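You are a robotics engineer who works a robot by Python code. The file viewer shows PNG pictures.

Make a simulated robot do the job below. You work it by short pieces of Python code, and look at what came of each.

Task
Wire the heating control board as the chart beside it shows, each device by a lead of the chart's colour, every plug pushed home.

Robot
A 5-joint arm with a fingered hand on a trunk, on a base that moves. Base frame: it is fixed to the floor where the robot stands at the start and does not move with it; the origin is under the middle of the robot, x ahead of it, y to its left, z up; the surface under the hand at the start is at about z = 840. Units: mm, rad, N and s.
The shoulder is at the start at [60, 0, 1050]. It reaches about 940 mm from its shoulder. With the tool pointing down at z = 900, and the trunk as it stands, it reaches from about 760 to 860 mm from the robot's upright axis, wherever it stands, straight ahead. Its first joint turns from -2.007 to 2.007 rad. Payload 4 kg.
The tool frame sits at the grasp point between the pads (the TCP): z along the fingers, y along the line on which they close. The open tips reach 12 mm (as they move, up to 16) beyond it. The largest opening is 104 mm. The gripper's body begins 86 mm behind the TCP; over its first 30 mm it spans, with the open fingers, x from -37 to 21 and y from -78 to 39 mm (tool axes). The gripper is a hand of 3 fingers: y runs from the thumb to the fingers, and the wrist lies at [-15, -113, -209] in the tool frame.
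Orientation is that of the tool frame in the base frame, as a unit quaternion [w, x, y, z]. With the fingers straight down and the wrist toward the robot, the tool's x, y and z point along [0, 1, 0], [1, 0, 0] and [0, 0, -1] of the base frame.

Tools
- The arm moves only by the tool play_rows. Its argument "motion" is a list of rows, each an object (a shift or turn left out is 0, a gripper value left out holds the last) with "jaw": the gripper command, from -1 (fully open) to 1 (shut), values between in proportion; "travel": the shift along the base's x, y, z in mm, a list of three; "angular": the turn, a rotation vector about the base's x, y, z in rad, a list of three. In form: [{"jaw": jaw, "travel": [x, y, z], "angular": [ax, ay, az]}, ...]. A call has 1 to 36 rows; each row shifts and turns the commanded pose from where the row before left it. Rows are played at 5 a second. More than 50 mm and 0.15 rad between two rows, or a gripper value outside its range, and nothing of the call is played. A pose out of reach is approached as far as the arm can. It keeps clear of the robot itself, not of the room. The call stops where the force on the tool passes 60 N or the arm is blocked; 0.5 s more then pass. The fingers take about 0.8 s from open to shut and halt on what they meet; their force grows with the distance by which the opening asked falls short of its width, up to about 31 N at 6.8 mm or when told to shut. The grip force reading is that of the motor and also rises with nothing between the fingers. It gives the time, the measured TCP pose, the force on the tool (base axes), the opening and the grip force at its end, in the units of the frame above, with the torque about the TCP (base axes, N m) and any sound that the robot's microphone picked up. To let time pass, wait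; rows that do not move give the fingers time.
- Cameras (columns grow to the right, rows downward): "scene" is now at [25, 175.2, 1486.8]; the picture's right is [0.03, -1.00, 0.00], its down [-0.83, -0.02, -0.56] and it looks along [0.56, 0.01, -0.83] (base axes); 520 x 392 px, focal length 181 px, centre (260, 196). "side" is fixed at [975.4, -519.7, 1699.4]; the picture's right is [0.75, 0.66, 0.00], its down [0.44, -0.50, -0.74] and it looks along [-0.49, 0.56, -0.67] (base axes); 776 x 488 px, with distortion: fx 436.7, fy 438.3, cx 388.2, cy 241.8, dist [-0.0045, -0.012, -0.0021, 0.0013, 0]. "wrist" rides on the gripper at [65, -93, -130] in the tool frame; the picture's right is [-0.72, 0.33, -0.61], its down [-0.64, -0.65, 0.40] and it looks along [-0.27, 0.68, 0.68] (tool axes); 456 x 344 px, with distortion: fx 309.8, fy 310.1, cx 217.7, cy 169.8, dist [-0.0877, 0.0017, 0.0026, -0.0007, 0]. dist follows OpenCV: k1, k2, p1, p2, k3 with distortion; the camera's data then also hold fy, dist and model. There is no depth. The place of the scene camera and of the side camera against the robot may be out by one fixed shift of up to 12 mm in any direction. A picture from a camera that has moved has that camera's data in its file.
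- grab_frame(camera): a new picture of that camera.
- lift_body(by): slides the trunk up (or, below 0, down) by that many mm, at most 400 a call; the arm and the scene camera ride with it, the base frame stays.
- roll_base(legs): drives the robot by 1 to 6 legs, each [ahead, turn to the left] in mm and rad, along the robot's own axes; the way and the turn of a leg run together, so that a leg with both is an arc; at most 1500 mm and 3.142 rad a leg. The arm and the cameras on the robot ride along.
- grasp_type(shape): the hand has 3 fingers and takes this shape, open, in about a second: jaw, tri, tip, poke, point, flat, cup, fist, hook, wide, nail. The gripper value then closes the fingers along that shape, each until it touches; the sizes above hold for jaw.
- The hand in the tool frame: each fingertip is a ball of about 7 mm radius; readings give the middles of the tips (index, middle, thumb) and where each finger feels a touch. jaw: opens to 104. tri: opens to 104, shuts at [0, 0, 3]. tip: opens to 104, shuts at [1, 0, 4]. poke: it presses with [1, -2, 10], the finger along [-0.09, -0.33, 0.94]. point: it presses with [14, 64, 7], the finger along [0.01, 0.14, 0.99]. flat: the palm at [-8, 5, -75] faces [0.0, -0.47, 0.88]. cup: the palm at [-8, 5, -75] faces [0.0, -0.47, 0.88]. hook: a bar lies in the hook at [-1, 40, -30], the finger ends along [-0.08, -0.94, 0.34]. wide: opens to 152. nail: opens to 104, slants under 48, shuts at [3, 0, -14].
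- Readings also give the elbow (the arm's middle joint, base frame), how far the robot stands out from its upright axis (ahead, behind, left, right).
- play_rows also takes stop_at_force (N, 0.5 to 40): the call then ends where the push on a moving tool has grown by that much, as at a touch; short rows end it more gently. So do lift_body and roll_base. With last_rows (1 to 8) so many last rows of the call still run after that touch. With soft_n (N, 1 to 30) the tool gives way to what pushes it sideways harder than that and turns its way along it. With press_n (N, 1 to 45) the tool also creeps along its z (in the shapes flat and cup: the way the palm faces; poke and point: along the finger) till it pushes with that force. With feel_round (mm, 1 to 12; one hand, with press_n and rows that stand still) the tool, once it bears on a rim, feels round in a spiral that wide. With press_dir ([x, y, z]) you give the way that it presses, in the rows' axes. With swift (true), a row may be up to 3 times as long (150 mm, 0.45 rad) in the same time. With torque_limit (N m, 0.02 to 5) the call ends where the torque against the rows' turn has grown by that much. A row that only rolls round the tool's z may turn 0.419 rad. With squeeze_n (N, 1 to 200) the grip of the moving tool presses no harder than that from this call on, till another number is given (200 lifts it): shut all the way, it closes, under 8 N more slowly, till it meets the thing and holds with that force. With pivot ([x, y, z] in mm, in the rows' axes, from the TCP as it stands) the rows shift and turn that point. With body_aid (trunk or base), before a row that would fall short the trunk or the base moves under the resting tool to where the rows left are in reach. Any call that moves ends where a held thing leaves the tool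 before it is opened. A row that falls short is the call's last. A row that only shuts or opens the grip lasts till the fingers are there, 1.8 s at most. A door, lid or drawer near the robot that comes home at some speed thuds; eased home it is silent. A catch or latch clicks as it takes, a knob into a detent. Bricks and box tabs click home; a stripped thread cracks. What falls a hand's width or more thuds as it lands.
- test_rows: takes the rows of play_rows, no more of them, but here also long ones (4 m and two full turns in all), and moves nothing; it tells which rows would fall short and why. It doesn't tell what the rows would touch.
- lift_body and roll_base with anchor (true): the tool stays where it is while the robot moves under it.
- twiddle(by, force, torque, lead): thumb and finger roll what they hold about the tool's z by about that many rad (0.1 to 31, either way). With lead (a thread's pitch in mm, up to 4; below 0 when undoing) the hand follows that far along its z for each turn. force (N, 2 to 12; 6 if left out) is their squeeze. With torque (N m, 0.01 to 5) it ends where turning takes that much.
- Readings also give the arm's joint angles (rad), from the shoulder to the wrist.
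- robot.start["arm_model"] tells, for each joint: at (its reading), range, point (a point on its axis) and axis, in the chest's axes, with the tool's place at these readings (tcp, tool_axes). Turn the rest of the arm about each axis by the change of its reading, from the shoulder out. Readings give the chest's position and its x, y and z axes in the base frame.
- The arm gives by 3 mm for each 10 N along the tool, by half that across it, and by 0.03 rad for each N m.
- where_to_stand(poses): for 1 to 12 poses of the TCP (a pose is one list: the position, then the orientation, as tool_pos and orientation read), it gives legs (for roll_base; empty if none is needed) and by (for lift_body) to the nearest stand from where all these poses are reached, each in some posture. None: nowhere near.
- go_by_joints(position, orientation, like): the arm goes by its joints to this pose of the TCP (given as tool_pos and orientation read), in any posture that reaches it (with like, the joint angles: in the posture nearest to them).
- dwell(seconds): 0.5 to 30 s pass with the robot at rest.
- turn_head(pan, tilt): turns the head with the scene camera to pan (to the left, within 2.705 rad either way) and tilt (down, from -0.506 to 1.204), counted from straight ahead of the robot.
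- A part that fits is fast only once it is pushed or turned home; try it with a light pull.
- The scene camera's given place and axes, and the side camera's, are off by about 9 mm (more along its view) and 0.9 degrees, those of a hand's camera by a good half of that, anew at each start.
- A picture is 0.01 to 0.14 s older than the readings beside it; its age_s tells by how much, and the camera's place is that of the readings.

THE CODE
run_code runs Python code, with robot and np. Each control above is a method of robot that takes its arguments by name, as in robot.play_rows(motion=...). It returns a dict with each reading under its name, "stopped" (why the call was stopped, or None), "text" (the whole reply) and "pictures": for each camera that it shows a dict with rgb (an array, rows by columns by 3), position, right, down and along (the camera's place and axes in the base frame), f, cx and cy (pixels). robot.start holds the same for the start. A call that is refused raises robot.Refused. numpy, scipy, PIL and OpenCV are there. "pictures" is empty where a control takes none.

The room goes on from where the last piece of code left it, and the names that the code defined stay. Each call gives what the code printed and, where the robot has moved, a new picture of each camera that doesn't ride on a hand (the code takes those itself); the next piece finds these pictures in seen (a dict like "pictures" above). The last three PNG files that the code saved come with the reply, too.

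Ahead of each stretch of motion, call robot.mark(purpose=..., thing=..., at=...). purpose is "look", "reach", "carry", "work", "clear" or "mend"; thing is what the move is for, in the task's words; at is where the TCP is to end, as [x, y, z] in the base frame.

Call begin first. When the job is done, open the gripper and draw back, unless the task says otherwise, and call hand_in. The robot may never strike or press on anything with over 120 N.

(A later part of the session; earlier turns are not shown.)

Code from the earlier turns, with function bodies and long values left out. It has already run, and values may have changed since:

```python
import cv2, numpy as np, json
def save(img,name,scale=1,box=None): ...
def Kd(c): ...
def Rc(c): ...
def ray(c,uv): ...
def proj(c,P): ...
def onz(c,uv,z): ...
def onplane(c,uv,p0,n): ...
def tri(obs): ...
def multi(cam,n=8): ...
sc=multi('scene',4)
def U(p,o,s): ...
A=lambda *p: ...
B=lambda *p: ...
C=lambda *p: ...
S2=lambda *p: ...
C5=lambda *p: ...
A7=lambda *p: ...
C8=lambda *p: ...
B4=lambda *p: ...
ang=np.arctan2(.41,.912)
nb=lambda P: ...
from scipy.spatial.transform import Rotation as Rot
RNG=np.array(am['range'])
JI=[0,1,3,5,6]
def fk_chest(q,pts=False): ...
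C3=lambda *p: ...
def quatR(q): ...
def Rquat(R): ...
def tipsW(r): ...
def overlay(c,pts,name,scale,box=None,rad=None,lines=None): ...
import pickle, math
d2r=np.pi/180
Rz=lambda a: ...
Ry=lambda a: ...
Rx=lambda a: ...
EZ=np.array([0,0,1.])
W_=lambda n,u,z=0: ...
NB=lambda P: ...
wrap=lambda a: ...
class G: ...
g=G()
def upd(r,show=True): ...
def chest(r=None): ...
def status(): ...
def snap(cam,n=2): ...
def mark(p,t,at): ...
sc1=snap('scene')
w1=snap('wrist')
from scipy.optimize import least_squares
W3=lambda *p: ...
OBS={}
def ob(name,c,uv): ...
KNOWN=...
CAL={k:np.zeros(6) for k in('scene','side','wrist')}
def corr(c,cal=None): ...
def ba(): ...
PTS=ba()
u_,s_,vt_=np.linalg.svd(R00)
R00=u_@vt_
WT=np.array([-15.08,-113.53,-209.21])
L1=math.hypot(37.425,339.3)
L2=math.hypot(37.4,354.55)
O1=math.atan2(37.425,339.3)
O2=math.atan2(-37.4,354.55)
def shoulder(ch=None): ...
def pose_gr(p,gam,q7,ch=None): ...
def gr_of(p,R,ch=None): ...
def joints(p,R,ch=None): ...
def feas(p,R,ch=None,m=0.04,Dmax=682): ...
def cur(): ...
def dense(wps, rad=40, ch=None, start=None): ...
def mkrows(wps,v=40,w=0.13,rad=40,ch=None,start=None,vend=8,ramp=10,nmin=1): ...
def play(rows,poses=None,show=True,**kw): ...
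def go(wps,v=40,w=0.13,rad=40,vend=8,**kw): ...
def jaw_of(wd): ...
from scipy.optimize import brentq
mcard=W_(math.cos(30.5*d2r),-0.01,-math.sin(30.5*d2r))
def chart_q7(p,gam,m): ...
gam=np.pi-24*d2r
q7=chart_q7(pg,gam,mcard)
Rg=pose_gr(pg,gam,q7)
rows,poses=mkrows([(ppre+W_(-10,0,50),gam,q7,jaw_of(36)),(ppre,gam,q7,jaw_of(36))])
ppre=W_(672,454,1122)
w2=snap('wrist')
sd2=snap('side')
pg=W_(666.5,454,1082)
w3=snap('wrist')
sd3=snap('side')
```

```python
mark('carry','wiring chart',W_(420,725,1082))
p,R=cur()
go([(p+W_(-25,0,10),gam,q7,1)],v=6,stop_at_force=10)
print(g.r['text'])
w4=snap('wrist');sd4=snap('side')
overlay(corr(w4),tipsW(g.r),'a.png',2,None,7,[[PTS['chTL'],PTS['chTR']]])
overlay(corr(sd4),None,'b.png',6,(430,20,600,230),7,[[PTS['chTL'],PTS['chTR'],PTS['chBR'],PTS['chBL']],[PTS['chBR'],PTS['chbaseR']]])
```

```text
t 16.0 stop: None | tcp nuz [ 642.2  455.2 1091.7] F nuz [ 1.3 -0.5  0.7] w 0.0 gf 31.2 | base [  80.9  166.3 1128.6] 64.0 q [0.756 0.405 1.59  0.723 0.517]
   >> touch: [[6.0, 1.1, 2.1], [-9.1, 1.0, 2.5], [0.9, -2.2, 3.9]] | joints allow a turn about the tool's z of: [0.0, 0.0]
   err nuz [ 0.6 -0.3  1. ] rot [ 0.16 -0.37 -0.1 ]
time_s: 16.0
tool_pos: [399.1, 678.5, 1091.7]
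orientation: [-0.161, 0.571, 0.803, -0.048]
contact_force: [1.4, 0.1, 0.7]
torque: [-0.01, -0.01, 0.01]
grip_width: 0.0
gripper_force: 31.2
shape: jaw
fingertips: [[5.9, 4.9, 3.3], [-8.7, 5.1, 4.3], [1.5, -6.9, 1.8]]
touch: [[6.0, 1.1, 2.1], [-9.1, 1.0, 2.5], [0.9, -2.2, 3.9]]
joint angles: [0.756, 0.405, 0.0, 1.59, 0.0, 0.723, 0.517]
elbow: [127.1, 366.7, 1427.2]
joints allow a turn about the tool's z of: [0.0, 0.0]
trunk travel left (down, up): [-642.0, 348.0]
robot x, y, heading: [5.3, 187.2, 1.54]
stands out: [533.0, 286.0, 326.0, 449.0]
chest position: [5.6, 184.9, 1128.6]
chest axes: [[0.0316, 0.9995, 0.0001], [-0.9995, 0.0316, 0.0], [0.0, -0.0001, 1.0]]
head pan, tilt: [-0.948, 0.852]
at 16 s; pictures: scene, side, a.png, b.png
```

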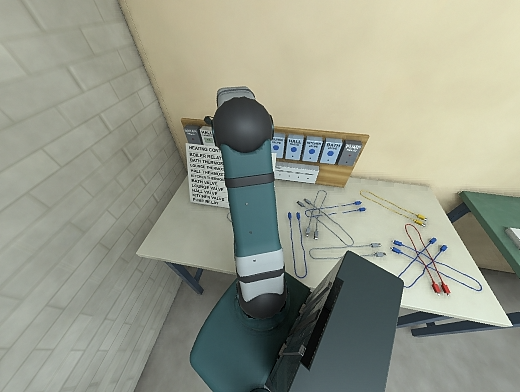

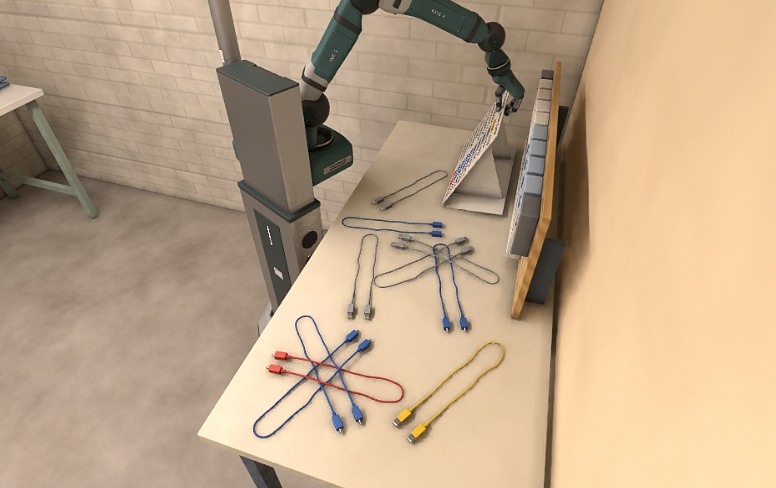

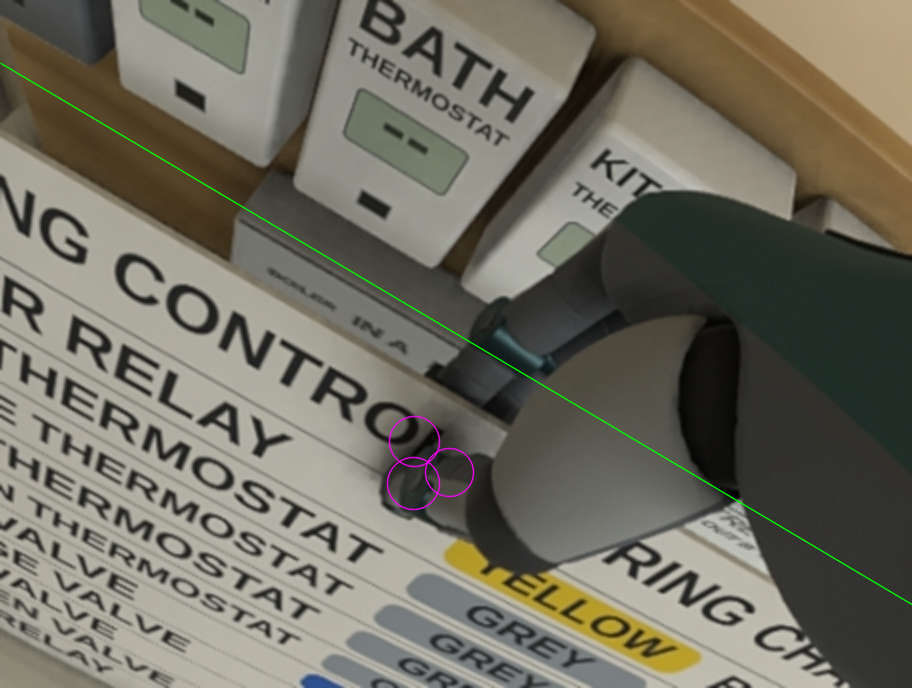

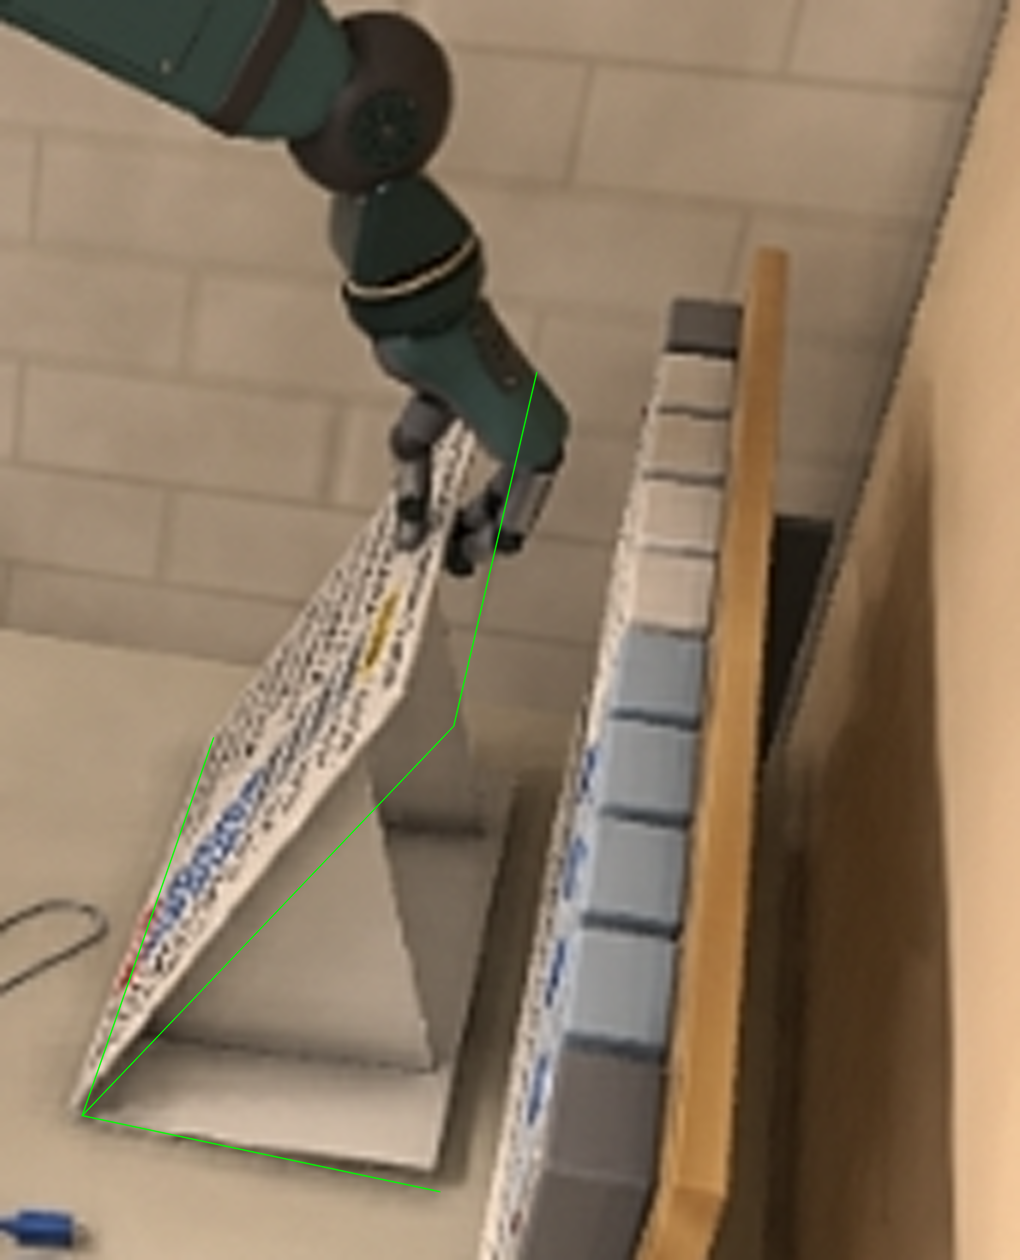

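```python
def q7_vert(p,th):  # roll axis vertical, tool y azimuth th (board angle)
    f=lambda q:wrap(math.atan2(*pose_gr(p,np.pi,q)[[1,0],1])-ang-th)
    q=0.
    for i in range(20): q+=f(q)*0.9
    return q
p1=W_(612,455,1103);p2=W_(560,470,1140)
go([(p1,np.pi,q7_vert(p1,0),1),(p2,np.pi,q7_vert(p2,0),1)],v=16,w=0.08,rad=10,squeeze_n=12)
print(g.r['fingertips'],g.r.get('touch'))
w4=snap('wrist');sd4=snap('side')
overlay(corr(w4),tipsW(g.r),'a.png',2,None,7)
overlay(corr(sd4),None,'b.png',5,(360,0,600,230),7,[[PTS['chTL'],PTS['chTR'],PTS['chBR'],PTS['chBL']],[PTS['chBR'],PTS['chbaseR']]])
```

```text
t 18.4 stop: None | tcp nuz [ 559.1  470.6 1139.8] F nuz [ 0.1 -0.  -2.6] w 0.0 gf 12.1 | base [  80.9  166.6 1128.6] 64.0 q [0.668 0.469 1.318 1.358 0.445]
   >> touch: [[6.2, 0.2, 4.6], [-10.7, 0.4, 5.4], [0.9, -4.4, 1.7]] | joints allow a turn about the tool's z of: [0.0, 0.0]
   err nuz [-0.9  0.6 -0.2] rot [-0.05  0.14  0.27]
[[5.9, 4.9, 3.3], [-9.9, 4.4, 4.1], [0.8, -8.7, 3.0]] [[6.2, 0.2, 4.6], [-10.7, 0.4, 5.4], [0.9, -4.4, 1.7]]
at 18 s; pictures: scene, side, a.png, b.png
```

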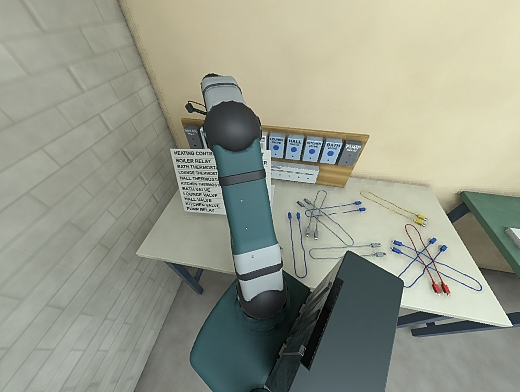

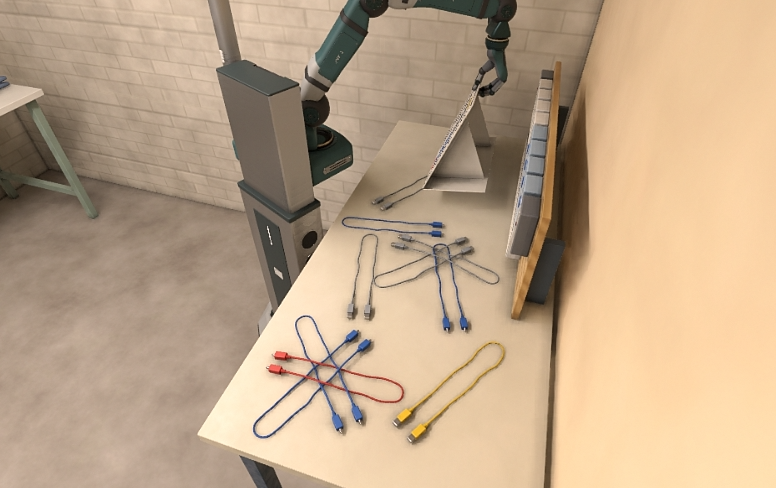

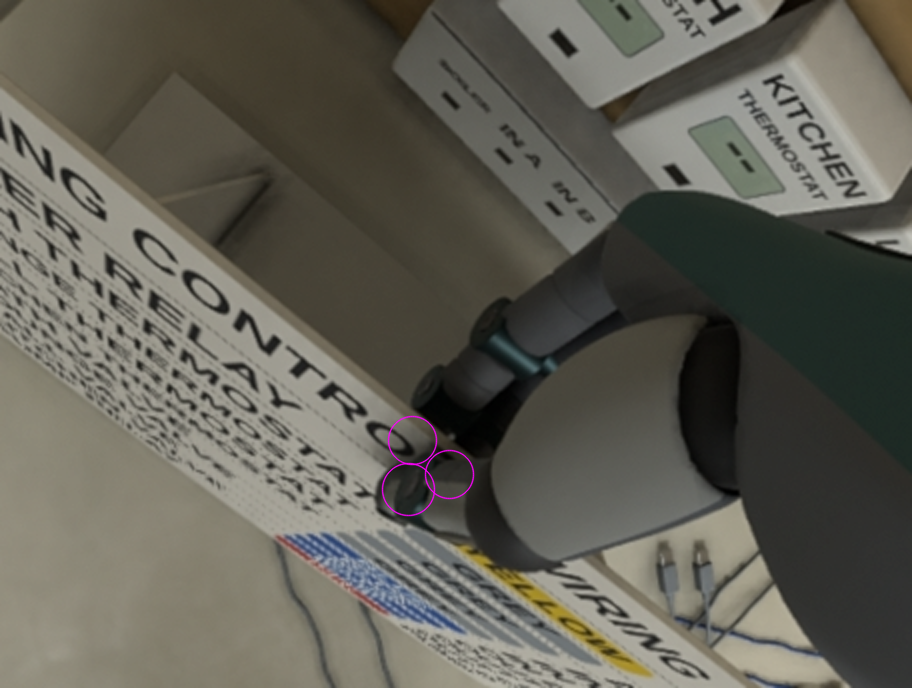

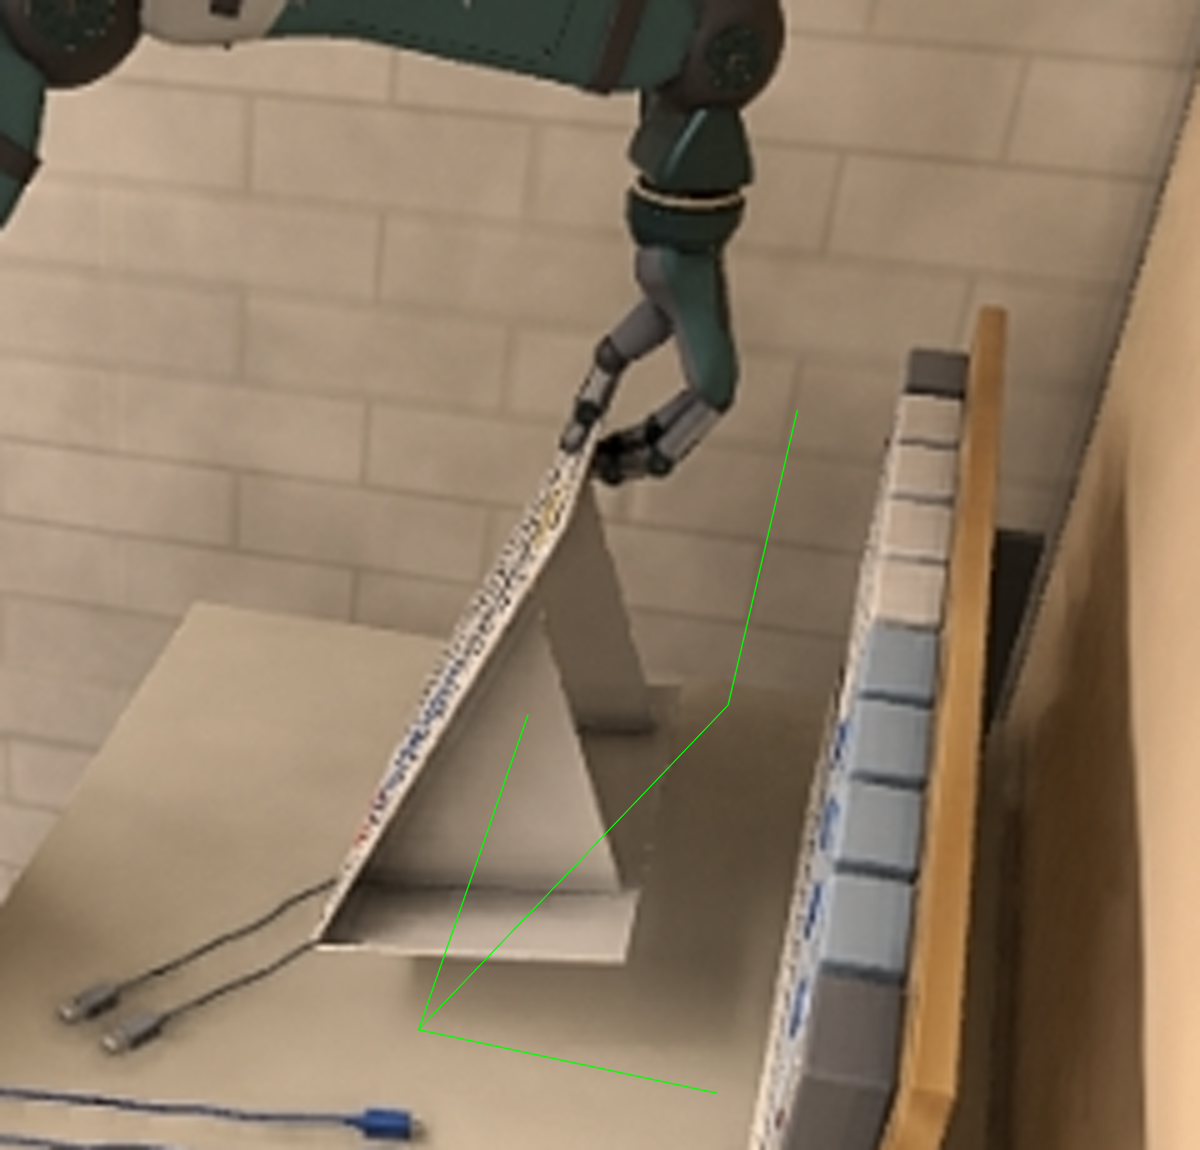

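```python
CH0={'TL':PTS['chTL'],'TR':PTS['chTR'],'BL':PTS['chBL']*[1,1,0]+[0,0,842],'BR':PTS['chBR']*[1,1,0]+[0,0,842],'baseR':PTS['chbaseR']*[1,1,0]+[0,0,842]}
CH0['baseL']=CH0['baseR']+CH0['BL']-CH0['BR']
PG0=W_(666.6,455.5,1080.7)
def fitchart(obs,lines=[],x0=None):
    def T(x,P): return Rot.from_rotvec(x[3:]).apply(P-PG0)+x[:3]
    def f(x):
        res=[]
        for c,k,uv in obs: res+=list(proj(c,T(x,CH0[k]))[0]-uv)
        for c,k1,k2,uv in lines:
            a,b=T(x,CH0[k1])-c['position'],T(x,CH0[k2])-c['position'];nn=np.cross(a,b);nn/=np.linalg.norm(nn);res.append(nn@ray(c,uv)*c['f'])
        return res
    s=least_squares(f,np.r_[cur()[0],0,0,0] if x0 is None else x0)
    print('res',s.fun.round(1));print('grasp pt',NB(s.x[:3]),'rot',NB(s.x[3:])/d2r)
    for k in CH0: print(k,NB(T(s.x,CH0[k])).round(0))
    return s.x
cs,cw=corr(sd4),corr(w4);D5=lambda *p:U(p,(360,0),5);W2=lambda *p:U(p,(0,0),2)
x=fitchart([(cs,'BR',D5(316,945)),(cs,'baseR',D5(627,962)),(cs,'baseL',D5(682,686)),(cw,'baseL',W2(175,73))],[(cw,'TL','TR',W2(0,86)),(cw,'TL','TR',W2(370,403)),(cw,'TL','TR',W2(740,680))])
print(NB(tipsW(g.r)[2]),NB(tipsW(g.r)[0]))
```

```text
res [ 0.4  1.  -0.  -0.9 -0.7 -0.3 -0.1  0.1 -1.8  3.3 -2.4]
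grasp pt [ 556.812  471.05  1137.4  ] rot [-5.039 -8.496  2.01 ]
TL [ 560.  681. 1142.]
TR [ 567.  263. 1179.]
BL [448. 650. 863.]
BR [459. 236. 900.]
baseR [646. 245. 928.]
baseL [635. 659. 891.]
[ 550.382  471.379 1142.661] [ 561.018  476.523 1134.206]
at 18 s; pictures: none, as the robot has not moved
```

```python
def wv(n,u,z,th,jaw=1):
    p=W_(n,u,z);return (p,np.pi,q7_vert(p,th*d2r),jaw)
mark('carry','wiring chart',W_(435,728,1081))
go([wv(515,545,1158,20),wv(432,640,1158,65),wv(410,693,1150,90),wv(410,693,1119,90)],v=22,w=0.09,rad=40,squeeze_n=16)
go([wv(424,708,1095,90),wv(434,727,1082,90)],v=6,stop_at_force=5)
print(g.r['fingertips'],g.r.get('touch'))
w5=snap('wrist');sd5=snap('side')
overlay(corr(w5),tipsW(g.r),'a.png',2,None,7)
save(sd5['rgb'],'b.png',5,(330,0,600,230))
```

```text
t 22.8 stop: None | tcp nuz [ 410.5  692.2 1118.1] F nuz [-0.6 -0.2 -2.4] w 0.0 gf 16.1 | base [  81.   166.5 1128.6] 64.0 q [ 0.106  0.682  1.038  1.424 -0.555]
   >> touch: [[7.1, 0.6, 5.0], [-10.8, -0.3, 5.4], [1.3, -2.8, 2.1]] | joints allow a turn about the tool's z of: [0.0, 0.0]
   err nuz [ 0.5 -0.8 -0.9] rot [-0.26  0.23 -0.41]
t 25.3 stop: None | tcp nuz [ 434.9  728.1 1082.1] F nuz [-0.5 -0.8 -0.6] w 0.0 gf 16.0 | base [  81.9  167.7 1128.1] 64.0 q [ 0.108  0.871  0.808  1.461 -0.565]
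   >> touch: [[5.8, 0.2, 3.9], [-10.2, 1.5, 4.1], [-0.7, -2.7, 1.8]] | joints allow a turn about the tool's z of: [0.0, 0.0]
   err nuz [0.9 1.1 0.1] rot [0.03 0.06 0.01]
[[5.2, 4.3, 2.9], [-10.1, 5.8, 3.8], [0.6, -7.8, 2.9]] [[5.8, 0.2, 3.9], [-10.2, 1.5, 4.1], [-0.7, -2.7, 1.8]]
at 25 s; pictures: scene, side, a.png, b.png
```

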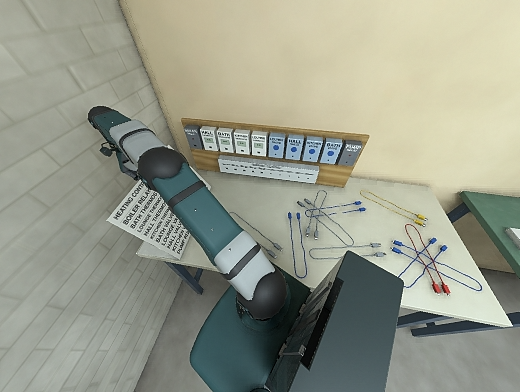

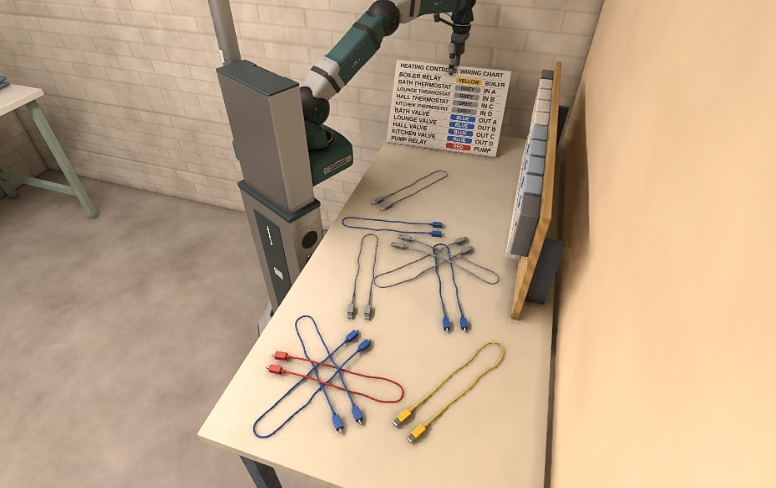

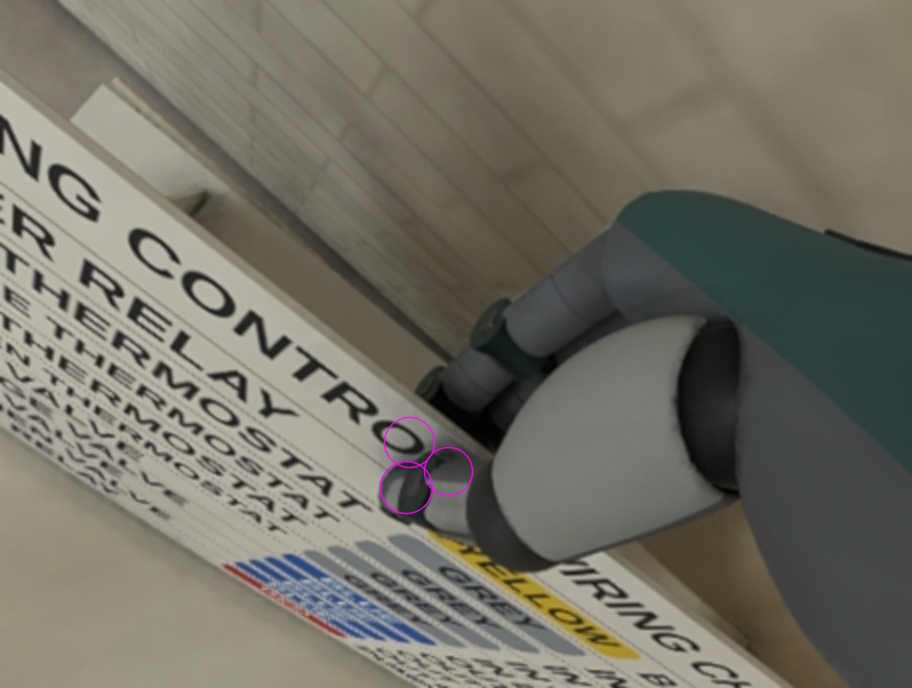

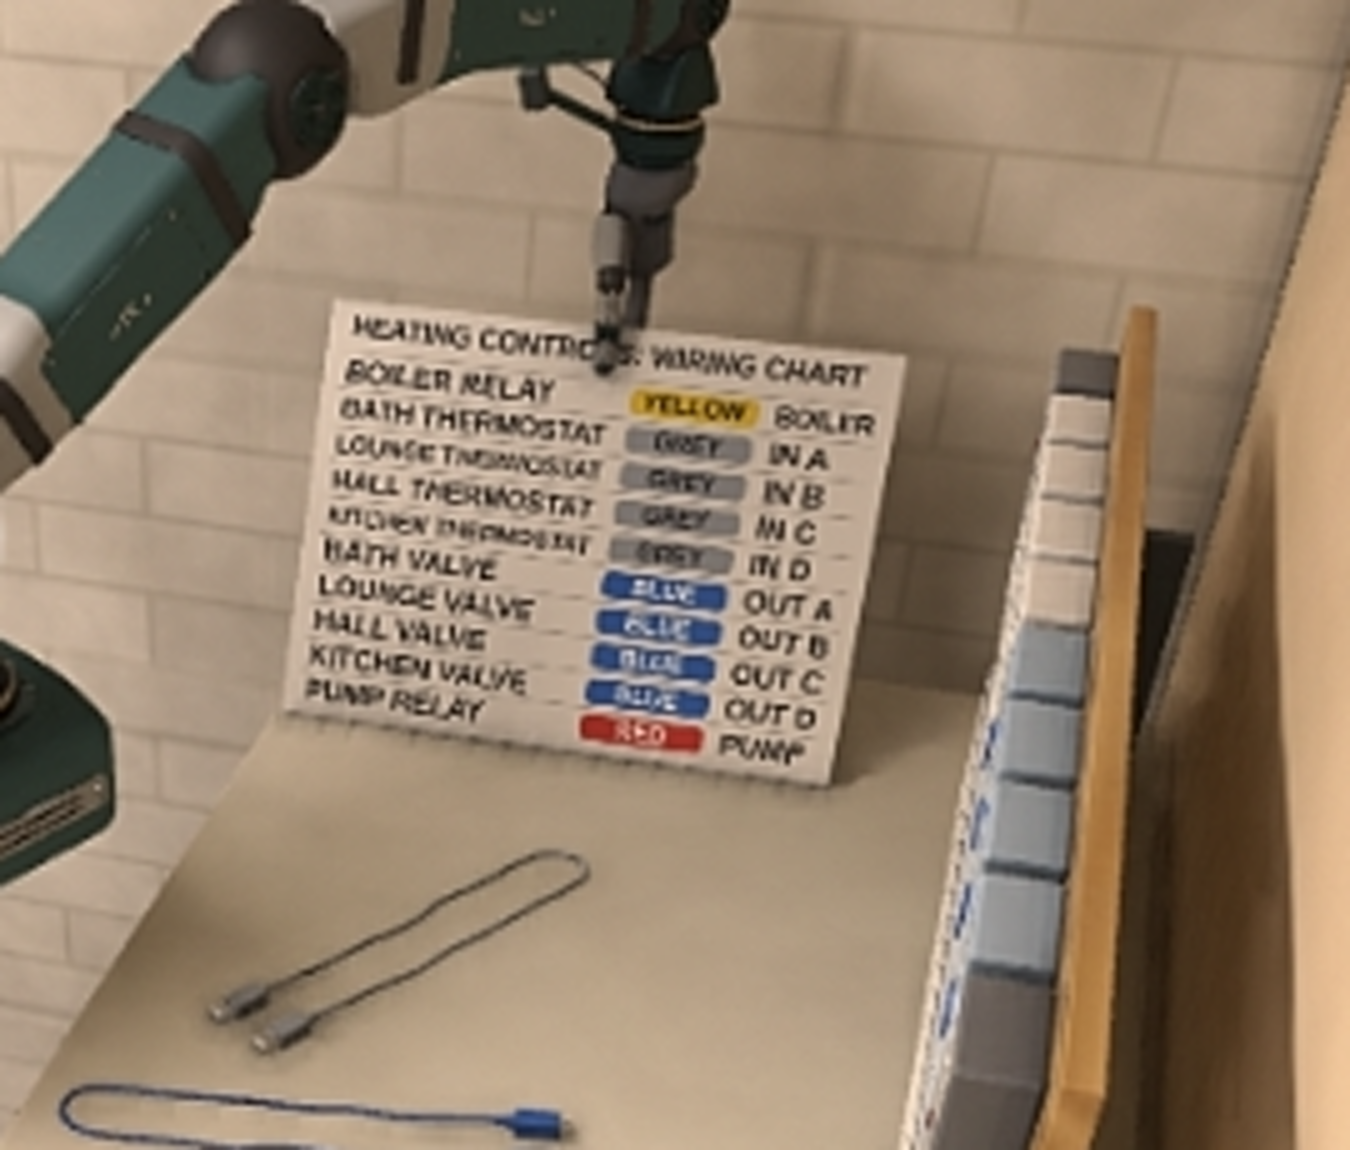

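```python
for c in g.pics: print(c['id'],c['cam'],c['r']['time_s'],c['r']['chest position'])
def blob(c,uv,r=8,show=None):
    im=c['rgb'].astype(float).mean(2);x,y=int(round(uv[0])),int(round(uv[1]))
    x0,y0=max(0,x-r),max(0,y-r);sub=im[y0:y+r+1,x0:x+r+1]
    bg=np.median(np.r_[sub[0],sub[-1],sub[:,0],sub[:,-1]]);lo=sub.min()
    wgt=np.clip((bg-sub)/(bg-lo),0,1)
    n_,lab=cv2.connectedComponents((wgt>0.5).astype(np.uint8))
    yy,xx=np.mgrid[:sub.shape[0],:sub.shape[1]]
    best=min(range(1,n_),key=lambda k:((xx[lab==k]+x0-uv[0])**2+(yy[lab==k]+y0-uv[1])**2).min())
    m=cv2.dilate((lab==best).astype(np.uint8),np.ones((3,3)))>0
    wg=np.clip((wgt-0.25)/0.5,0,1)*m
    return np.array([(wg*xx).sum()/wg.sum()+x0,(wg*yy).sum()/wg.sum()+y0])
wl=[c for c in g.pics if c['cam']=='wrist'];print([c['id'] for c in wl])
w4a=wl[4]
for c,d,f,r in ((w1,{'dBoiler':(474,358),'dHallT':(543,492),'dBathT':(614,634)},W3,7),(w2,{'dHallT':(214,287),'dBathT':(482,436)},W3,12),(w3,{'dHallT':(218,184),'dBathT':(524,357)},W3,13),(w4a,{'dHallT':(190,95),'dBathT':(373,205)},W2,12),(w4,{'dBathT':(563,43),'dKitT':(677,175),'hBoiler':(451,100),'hInA':(504,156),'hInB':(554,209)},W2,9)):
    for k,p in d.items():
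        uv=blob(c,f(*p),r);print(c['id'],k,(uv-f(*p)).round(1));ob(k,c,uv)
sc2=snap('scene',6)
save(sc2['rgb'],'a.png',8,(175,110,375,200))
a=sc1['rgb'][130:300,330:500].astype(np.float32).mean(2);b=sc2['rgb'][130:300,330:500].astype(np.float32).mean(2)
print(cv2.phaseCorrelate(a,b),sc2['position']-sc1['position'],proj(sc2,PTS['y1'])-proj(sc1,PTS['y1']))
PTS=ba()
for k in PTS:
    if k[0] in 'dh': P=PTS[k];print(k,NB(P).round(1),[ (i,(proj(corr(g.pics[i]),P)[0]-uv).round(1)) for i,uv in OBS[k]])
```

```text
0 scene 0.0 [0.4, -0.2, 1048.9]
1 side 0.0 [0.4, -0.2, 1048.9]
2 wrist 0.0 [0.4, -0.2, 1048.9]
3 scene 8.7 [5.6, 184.9, 1128.6]
4 wrist 8.7 [5.6, 184.9, 1128.6]
5 side 8.7 [5.6, 184.9, 1128.6]
6 wrist 11.0 [5.7, 184.9, 1128.6]
7 side 11.0 [5.7, 184.9, 1128.6]
8 wrist 14.5 [5.5, 185.0, 1128.6]
9 side 14.5 [5.5, 185.0, 1128.6]
10 wrist 16.0 [5.6, 184.9, 1128.6]
11 side 16.0 [5.6, 184.9, 1128.6]
12 wrist 18.4 [5.5, 185.1, 1128.6]
13 side 18.4 [5.5, 185.1, 1128.6]
14 wrist 25.3 [5.9, 186.5, 1128.1]
15 side 25.3 [5.9, 186.5, 1128.1]
[2, 4, 6, 8, 10, 12, 14]
4 dBoiler [-0.1  0.2]
4 dHallT [-0.5  0.3]
4 dBathT [-0.2  0.2]
6 dHallT [-0.2 -0.3]
6 dBathT [-0.2  0.1]
8 dHallT [ 0.3 -0.2]
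8 dBathT [-0.4 -0.2]
10 dHallT [-0.1  0.2]
10 dBathT [ 0.1 -0.3]
12 dBathT [-0.  -0.1]
12 dKitT [-0.4 -0.2]
12 hBoiler [-0.4  0.2]
12 hInA [-0.3 -0.2]
12 hInB [-0.3 -0.4]
((-0.002731855724647403, 0.02504295294099279), 0.9990881053312325) [0.  0.7 0. ] [[0.007 0.046]]
{'scene': array([-0.389, -0.267, -1.017,  1.301, -1.198,  2.729]), 'side': array([ 3.308, -2.706,  0.286,  6.52 , -4.655, -4.177]), 'wrist': array([-0.418,  0.712,  2.081,  0.603,  0.399, -0.32 ])} 0.5466551378151053
hallTLf [ 747.7  627.3 1132.5] [(1, array([ 0.7, -0.3])), (0, array([-0.2,  0. ])), (4, array([-0.2,  0.3]))]
hubBR [738.1  26.5 881.6] [(1, array([ 0., -0.])), (0, array([ 0.1, -0.2])), (3, array([-0.1,  0.3]))]
dHallT [ 739.7  590.2 1045.5] [(4, array([0.5, 0.2])), (6, array([ 0.6, -0.6])), (8, array([-1.7,  0.3])), (10, array([0. , 0.2]))]
dBathT [ 739.7  507.5 1044.7] [(4, array([ 0.2, -0.2])), (6, array([ 0.6, -0.8])), (8, array([-1.4,  0.3])), (10, array([-0.2,  0.2])), (12, array([0.4, 0.3]))]
at 25 s; pictures: a.png
```

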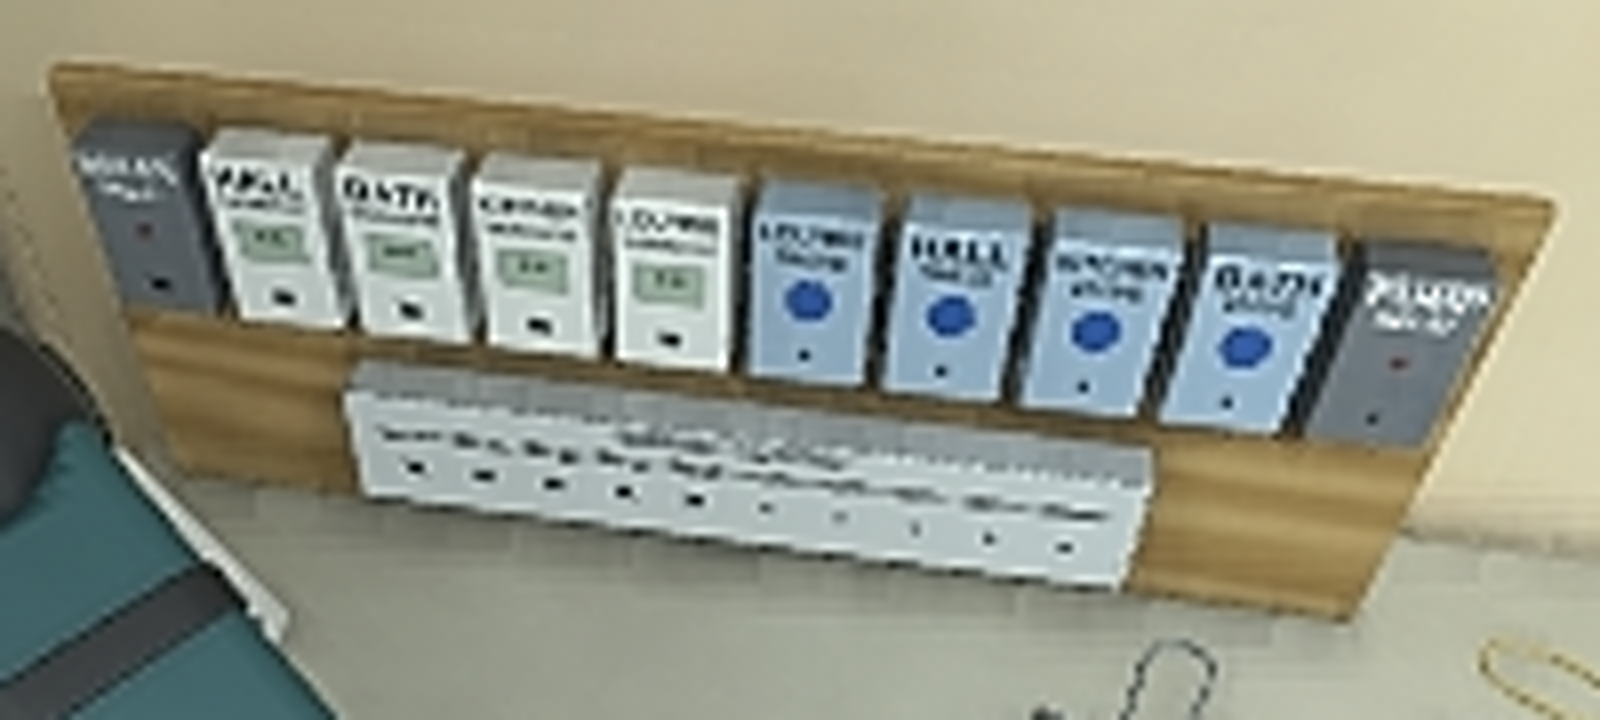

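```python
E8=lambda *p:U(p,(175,110),8)
DEV=['dBoiler','dHallT','dBathT','dKitT','dLoungeT','dLoungeV','dHallV','dKitV','dBathV','dPump']
HUB=['hBoiler','hInA','hInB','hInC','hInD','hOutA','hOutB','hOutC','hOutD','hPump']
for k,p in zip(DEV,[(160,284),(283,297),(411,311),(540,325),(671,339),(804,355),(941,371),(1083,387),(1226,403),(1373,418)]): ob(k,sc2,E8(*p))
for k,p in zip(HUB,[(416,468),(484,476),(554,484),(624,492),(695,500),(766,509),(840,518),(915,528),(989,538),(1064,547)]): ob(k,sc2,E8(*p))
for k,p in {'dPump':C5(1262,249),'dBathV':C5(1166,272),'dKitV':C5(1063,297),'dHallV':C5(955,322),'hPump':C5(1111,417),'hOutD':C5(1057,432),'hOutC':C5(1001,447),'hOutB':C5(944,461)}.items(): ob(k,sc,p)
BRD=np.array([738,0.005,297,83,1045,297,50,915,0.])  # n at u=300, slope, uc, pitch, z, hub uc, pitch, z, hub dn
def sock(k,b=None):
    b=BRD if b is None else b
    if k in DEV: u=b[2]+(4.5-DEV.index(k))*b[3];z=b[4];dn=0
    else: u=b[5]+(4.5-HUB.index(k))*b[6];z=b[7];dn=b[8]
    return W_(b[0]+dn+b[1]*(u-300),u,z)
PADJ={};SOCKOBS=[]
def corr(c,cal=None,adj=None):
    x=(cal or CAL)[c['cam']]; R=Rc(c); d=dict(c)
    if adj is not None: x=x+adj
    d['position']=c['position']+R.T@x[:3]; R2=Rot.from_rotvec(x[3:]*1e-3).as_matrix()@R
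    d['right'],d['down'],d['along']=R2; return d
def ba(verbose=True):
    global BRD
    names=[k for k in OBS if len(OBS[k])>1 and k not in DEV+HUB]
    ids=sorted({i for k in OBS for i,_ in OBS[k] if g.pics[i]['cam']!='side'}|{i for i,_,_ in KNOWN if g.pics[i]['cam']!='side'})
    o1=27;o2=o1+6*len(ids)
    x0=np.concatenate([CAL['scene'],CAL['side'],CAL['wrist'],BRD,np.zeros(6*len(ids))]+[tri([(g.pics[i],uv) for i,uv in OBS[k]])[0] for k in names])
    byp={}
    for k in OBS:
        if k in names or k in DEV+HUB:
            for i,uv in OBS[k]: byp.setdefault(i,[]).append((k,uv))
    def f(x):
        cal={'scene':x[:6],'side':x[6:12],'wrist':x[12:18]};res=[]
        P={k:x[o2+3*j:o2+3+3*j] for j,k in enumerate(names)};P.update({k:sock(k,x[18:27]) for k in DEV+HUB})
        for i,L in byp.items():
            c=corr(g.pics[i],cal,x[o1+6*ids.index(i):o1+6+6*ids.index(i)] if i in ids else None)
            sg=np.array([0.3 if k in DEV+HUB else 0.6 for k,_ in L])[:,None]
            res+=list(((proj(c,[P[k] for k,_ in L])-np.array([uv for _,uv in L]))/sg).ravel())
        for i,Q,uv in KNOWN: res+=list((proj(corr(g.pics[i],cal),Q)[0]-uv)/1.0)
        for k,Q,sg in SOCKOBS: res+=list(NB(P[k]-Q)/sg)
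        res+=list(x[:18]/np.array([6,6,8,9,9,9]*2+[3,3,4,5,5,5]))
        res+=list(x[o1:o2]/np.tile([.6,.6,.6,1.5,1.5,1.5],len(ids)))
        res+=[(x[20]-x[23])/2,x[26]/3]
        return np.array(res)
    s=least_squares(f,x0,loss='soft_l1',x_scale='jac',max_nfev=30)
    CAL.update({'scene':s.x[:6],'side':s.x[6:12],'wrist':s.x[12:18]});BRD=s.x[18:27]
    for j,i in enumerate(ids): PADJ[i]=s.x[o1+6*j:o1+6+6*j]
    sig=np.sqrt(np.diag(np.linalg.inv(s.jac.T@s.jac)))
    if verbose: print(CAL,np.sqrt(np.mean(s.fun**2)));print('BRD',BRD,'sig',sig[18:27],'wsig',sig[12:18])
    return {k:s.x[o2+3*j:o2+3+3*j] for j,k in enumerate(names)}
PTS=ba()
for k in DEV+HUB: print(k,NB(sock(k)).round(1),[ (i,(proj(corr(g.pics[i],None,PADJ.get(i)),sock(k))[0]-uv).round(1)) for i,uv in OBS[k]])
for k,P in PTS.items(): print(k,NB(P).round(1))
```

```text
{'scene': array([-0.189, -0.64 , -0.939,  1.577, -0.831,  2.54 ]), 'side': array([ 2.948, -2.085,  0.488,  5.68 , -5.201, -2.339]), 'wrist': array([-0.105,  0.686,  1.608, -0.347,  1.606, -1.636])} 0.41063616667220487
BRD [ 739.687    0.008  296.885   84.297 1042.507  297.004   50.253  912.093   -0.336] sig [1.01  0.002 0.749 0.2   1.235 0.865 0.143 1.752 0.834] wsig [0.536 0.75  0.912 2.973 2.358 2.262]
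dBoiler [ 742.8  676.2 1042.5] [(4, array([-0. , -0.3])), (16, array([ 0.1, -0. ]))]
dHallT [ 742.1  591.9 1042.5] [(4, array([0.1, 0. ])), (6, array([-0. , -0.1])), (8, array([-0.1, -0. ])), (10, array([ 0., -0.])), (16, array([0.2, 0.1]))]
dBathT [ 741.4  507.6 1042.5] [(4, array([0.1, 0.1])), (6, array([ 0.1, -0. ])), (8, array([-0. ,  0.1])), (10, array([-0.1,  0.1])), (12, array([0. , 0.1])), (16, array([-0.,  0.]))]
dKitT [ 740.7  423.3 1042.5] [(12, array([-0.1, -0.1])), (16, array([-0.1,  0.1]))]
dLoungeT [ 740.   339.  1042.5] [(16, array([-0. ,  0.1]))]
dLoungeV [ 739.3  254.7 1042.5] [(16, array([ 0.1, -0. ]))]
dHallV [ 738.6  170.4 1042.5] [(16, array([ 0.2, -0.1])), (0, array([0.1, 0.1]))]
dKitV [ 737.9   86.1 1042.5] [(16, array([-0.1, -0.2])), (0, array([ 0., -0.]))]
dBathV [ 737.2    1.8 1042.5] [(16, array([-0. , -0.2])), (0, array([-0.1,  0.1]))]
dPump [ 736.6  -82.5 1042.5] [(16, array([-0.1, -0.1])), (0, array([0.1, 0.1]))]
hBoiler [741.2 523.1 912.1] [(12, array([ 0., -0.])), (16, array([-0.1, -0.1]))]
hInA [740.8 472.9 912.1] [(12, array([ 0., -0.])), (16, array([-0., -0.]))]
hInB [740.4 422.6 912.1] [(12, array([0., 0.])), (16, array([-0.1,  0. ]))]
hInC [739.9 372.4 912.1] [(16, array([0. , 0.1]))]
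hInD [739.5 322.1 912.1] [(16, array([0. , 0.2]))]
hOutA [739.1 271.9 912.1] [(16, array([0.2, 0.2]))]
hOutB [738.7 221.6 912.1] [(16, array([0.1, 0.2])), (0, array([-0. ,  0.1]))]
hOutC [738.3 171.4 912.1] [(16, array([-0.1,  0.1])), (0, array([-0. , -0.1]))]
hOutD [737.9 121.1 912.1] [(16, array([-0., -0.])), (0, array([-0.1, -0.1]))]
hPump [737.5  70.9 912.1] [(16, array([ 0., -0.])), (0, array([-0.1, -0. ]))]
y1 [ 588.8 -461.9  848.2]
y2 [ 625.3 -484.   847.9]
r1 [ 288.1 -409.2  851. ]
r2 [ 292.3 -443.6  851. ]
bA1 [ 422.  -310.4  849.9]
bA2 [ 458.4 -327.3  851. ]
bB1 [ 467.3 -515.4  849.2]
bB2 [ 496.8 -485.7  849.3]
bC1 [ 625.9 -210.7  847.9]
bC2 [ 666.  -195.5  847.5]
bD1 [527.7 147.8 845.8]
bD2 [534.3 105.3 846.9]
gA1 [320.4 213.1 847.8]
gA2 [356.2 191.7 847.6]
gB1 [ 389.  -236.   849.9]
gB2 [ 430.3 -225.8  849.5]
gC1 [453.4  56.3 853.7]
gC2 [445.6  19.7 850. ]
gD1 [608.4  94.3 848.6]
gD2 [630.8  57.5 849.4]
chTR [ 676.4  244.1 1101.7]
chTL [ 681.8  664.5 1101.1]
chBR [526.8 246.4 844.9]
chbaseR [716.7 246.5 837.5]
hallTLf [ 746.9  627.3 1133.9]
loungeV_TLf [ 741.4  288.4 1135. ]
pumpTRfront [ 736.  -116.3 1135.1]
pumpBRfront [ 737.9 -113.6 1020.3]
hubBR [738.2  27.1 882.4]
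boardBR [ 776.4 -143.3  840.2]
boardTR [ 778.4 -143.3 1157.1]
chBL [528.3 662.5 845.3]
tabFR [ 209.9 -616.8  839.3]
tabFL [226.  782.9 832.7]
at 25 s; pictures: none, as the robot has not moved
```

```python
CHPARK=cur()
mark('clear','wiring chart',W_(520,330,1120))
p,R=cur();gm,q7c,_=gr_of(p,R)
play([{'jaw':jaw_of(30)}],squeeze_n=200)
go([(p+W_(0,16,45),np.pi,q7c,jaw_of(34)),(p+W_(15,-10,95),np.pi-0.1,q7c+0.1,jaw_of(50)),(W_(500,520,1180),np.pi-0.5,0,-0.6),(W_(520,330,1120),np.pi-0.75,0,-1)],rad=[15,40,60])
upd(robot.grasp_type(shape='tip'));g.jaw=-1
print(g.r['fingertips'])
w6=snap('wrist');sd6=snap('side')
overlay(corr(w6),[sock(k) for k in DEV+HUB],'a.png',3,None,2)
overlay(corr(sd6),tipsW(g.r),'b.png',5,(330,0,600,230),7)
```

```text
t 26.5 stop: None | tcp nuz [ 434.8  727.9 1082.2] F nuz [-0.5  0.3  1.2] w 28.5 gf 0.1 | base [  81.6  167.2 1128.1] 64.0 q [ 0.108  0.873  0.808  1.459 -0.565]
   >> mean force: [-0.19, 0.43, -0.52] | joints allow a turn about the tool's z of: [0.0, 0.0]
Traceback (most recent call last):
  File "code20", line 6, in <module>
    go([(p+W_(0,16,45),np.pi,q7c,jaw_of(34)),(p+W_(15,-10,95),np.pi-0.1,q7c+0.1,jaw_of(50)),(W_(500,520,1180),np.pi-0.5,0,-0.6),(W_(520,330,1120),np.pi-0.75,0,-1)],rad=[15,40,60])
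    ~~^^^^^^^^^^^^^^^^^^^^^^^^^^^^^^^^^^^^^^^^^^^^^^^^^^^^^^^^^^^^^^^^^^^^^^^^^^^^^^^^^^^^^^^^^^^^^^^^^^^^^^^^^^^^^^^^^^^^^^^^^^^^^^^^^^^^^^^^^^^^^^^^^^^^^^^^^^^^^^^^^^^^^^^^^^^^^
  File "code11", line 71, in go
    if bad: raise Exception('infeasible rows %s of %d %s'%(bad,len(rows),joints(*poses[bad[0]])))
            ^^^^^^^^^^^^^^^^^^^^^^^^^^^^^^^^^^^^^^^^^^^^^^^^^^^^^^^^^^^^^^^^^^^^^^^^^^^^^^^^^^^^^
Exception: infeasible rows [1] of 17 (array([ 0.101,  0.983,  0.457,  1.689, -0.551]), 692.7869986230793)
at 27 s; pictures: scene, side
```

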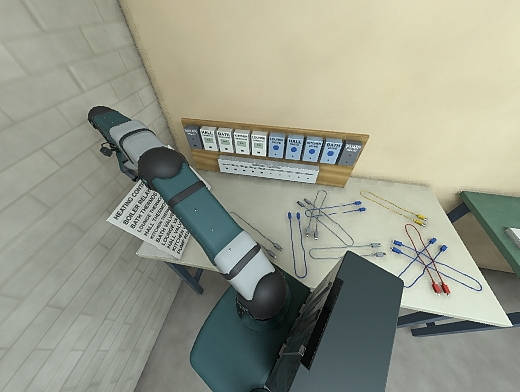

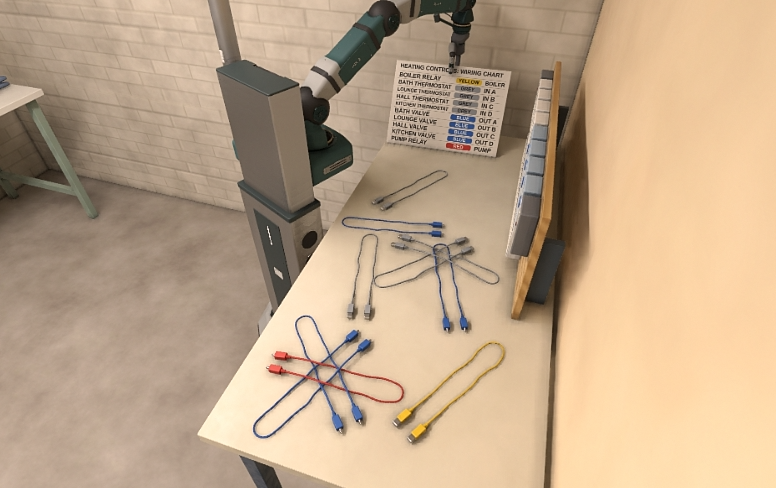

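```python
go([(p+W_(0,8,40),np.pi-0.2,q7c,jaw_of(48)),(p+W_(10,-5,90),np.pi-0.4,q7c+0.1,jaw_of(60)),(W_(500,520,1180),np.pi-0.6,0,-0.6),(W_(520,330,1120),np.pi-0.75,0,-1)],rad=[15,40,60])
upd(robot.grasp_type(shape='tip'));g.jaw=-1
print(g.r['fingertips'])
w6=snap('wrist');sd6=snap('side')
overlay(corr(w6),[sock(k) for k in DEV+HUB],'a.png',3,None,2)
overlay(corr(sd6),tipsW(g.r),'b.png',5,(330,0,600,230),7)
```

```text
t 30.4 stop: None | tcp nuz [ 519.4  331.  1119.6] F nuz [ 0.1  0.3 -0.5] w 98.2 gf 0.1 | base [  81.6  167.3 1128.1] 64.0 q [ 0.894 -0.199  2.32   0.272  0.   ]
   >> joints allow a turn about the tool's z of: [0.0, 0.0]
   err nuz [-0.6  1.  -0.4] rot [-0.03  0.07  0.1 ]
t 31.3 stop: None | tcp nuz [ 519.8  330.6 1119.3] F nuz [ 0.6 -0.4 -0.4] w 95.4 gf 0.1 | base [  80.6  167.7 1129.5] 64.0 q [ 0.895 -0.199  2.32   0.274 -0.002]
[[0.9, 54.0, 4.3], [-9.0, -3.1, -43.6], [-0.3, -60.6, 1.8]]
at 32 s; pictures: scene, side, a.png, b.png
```

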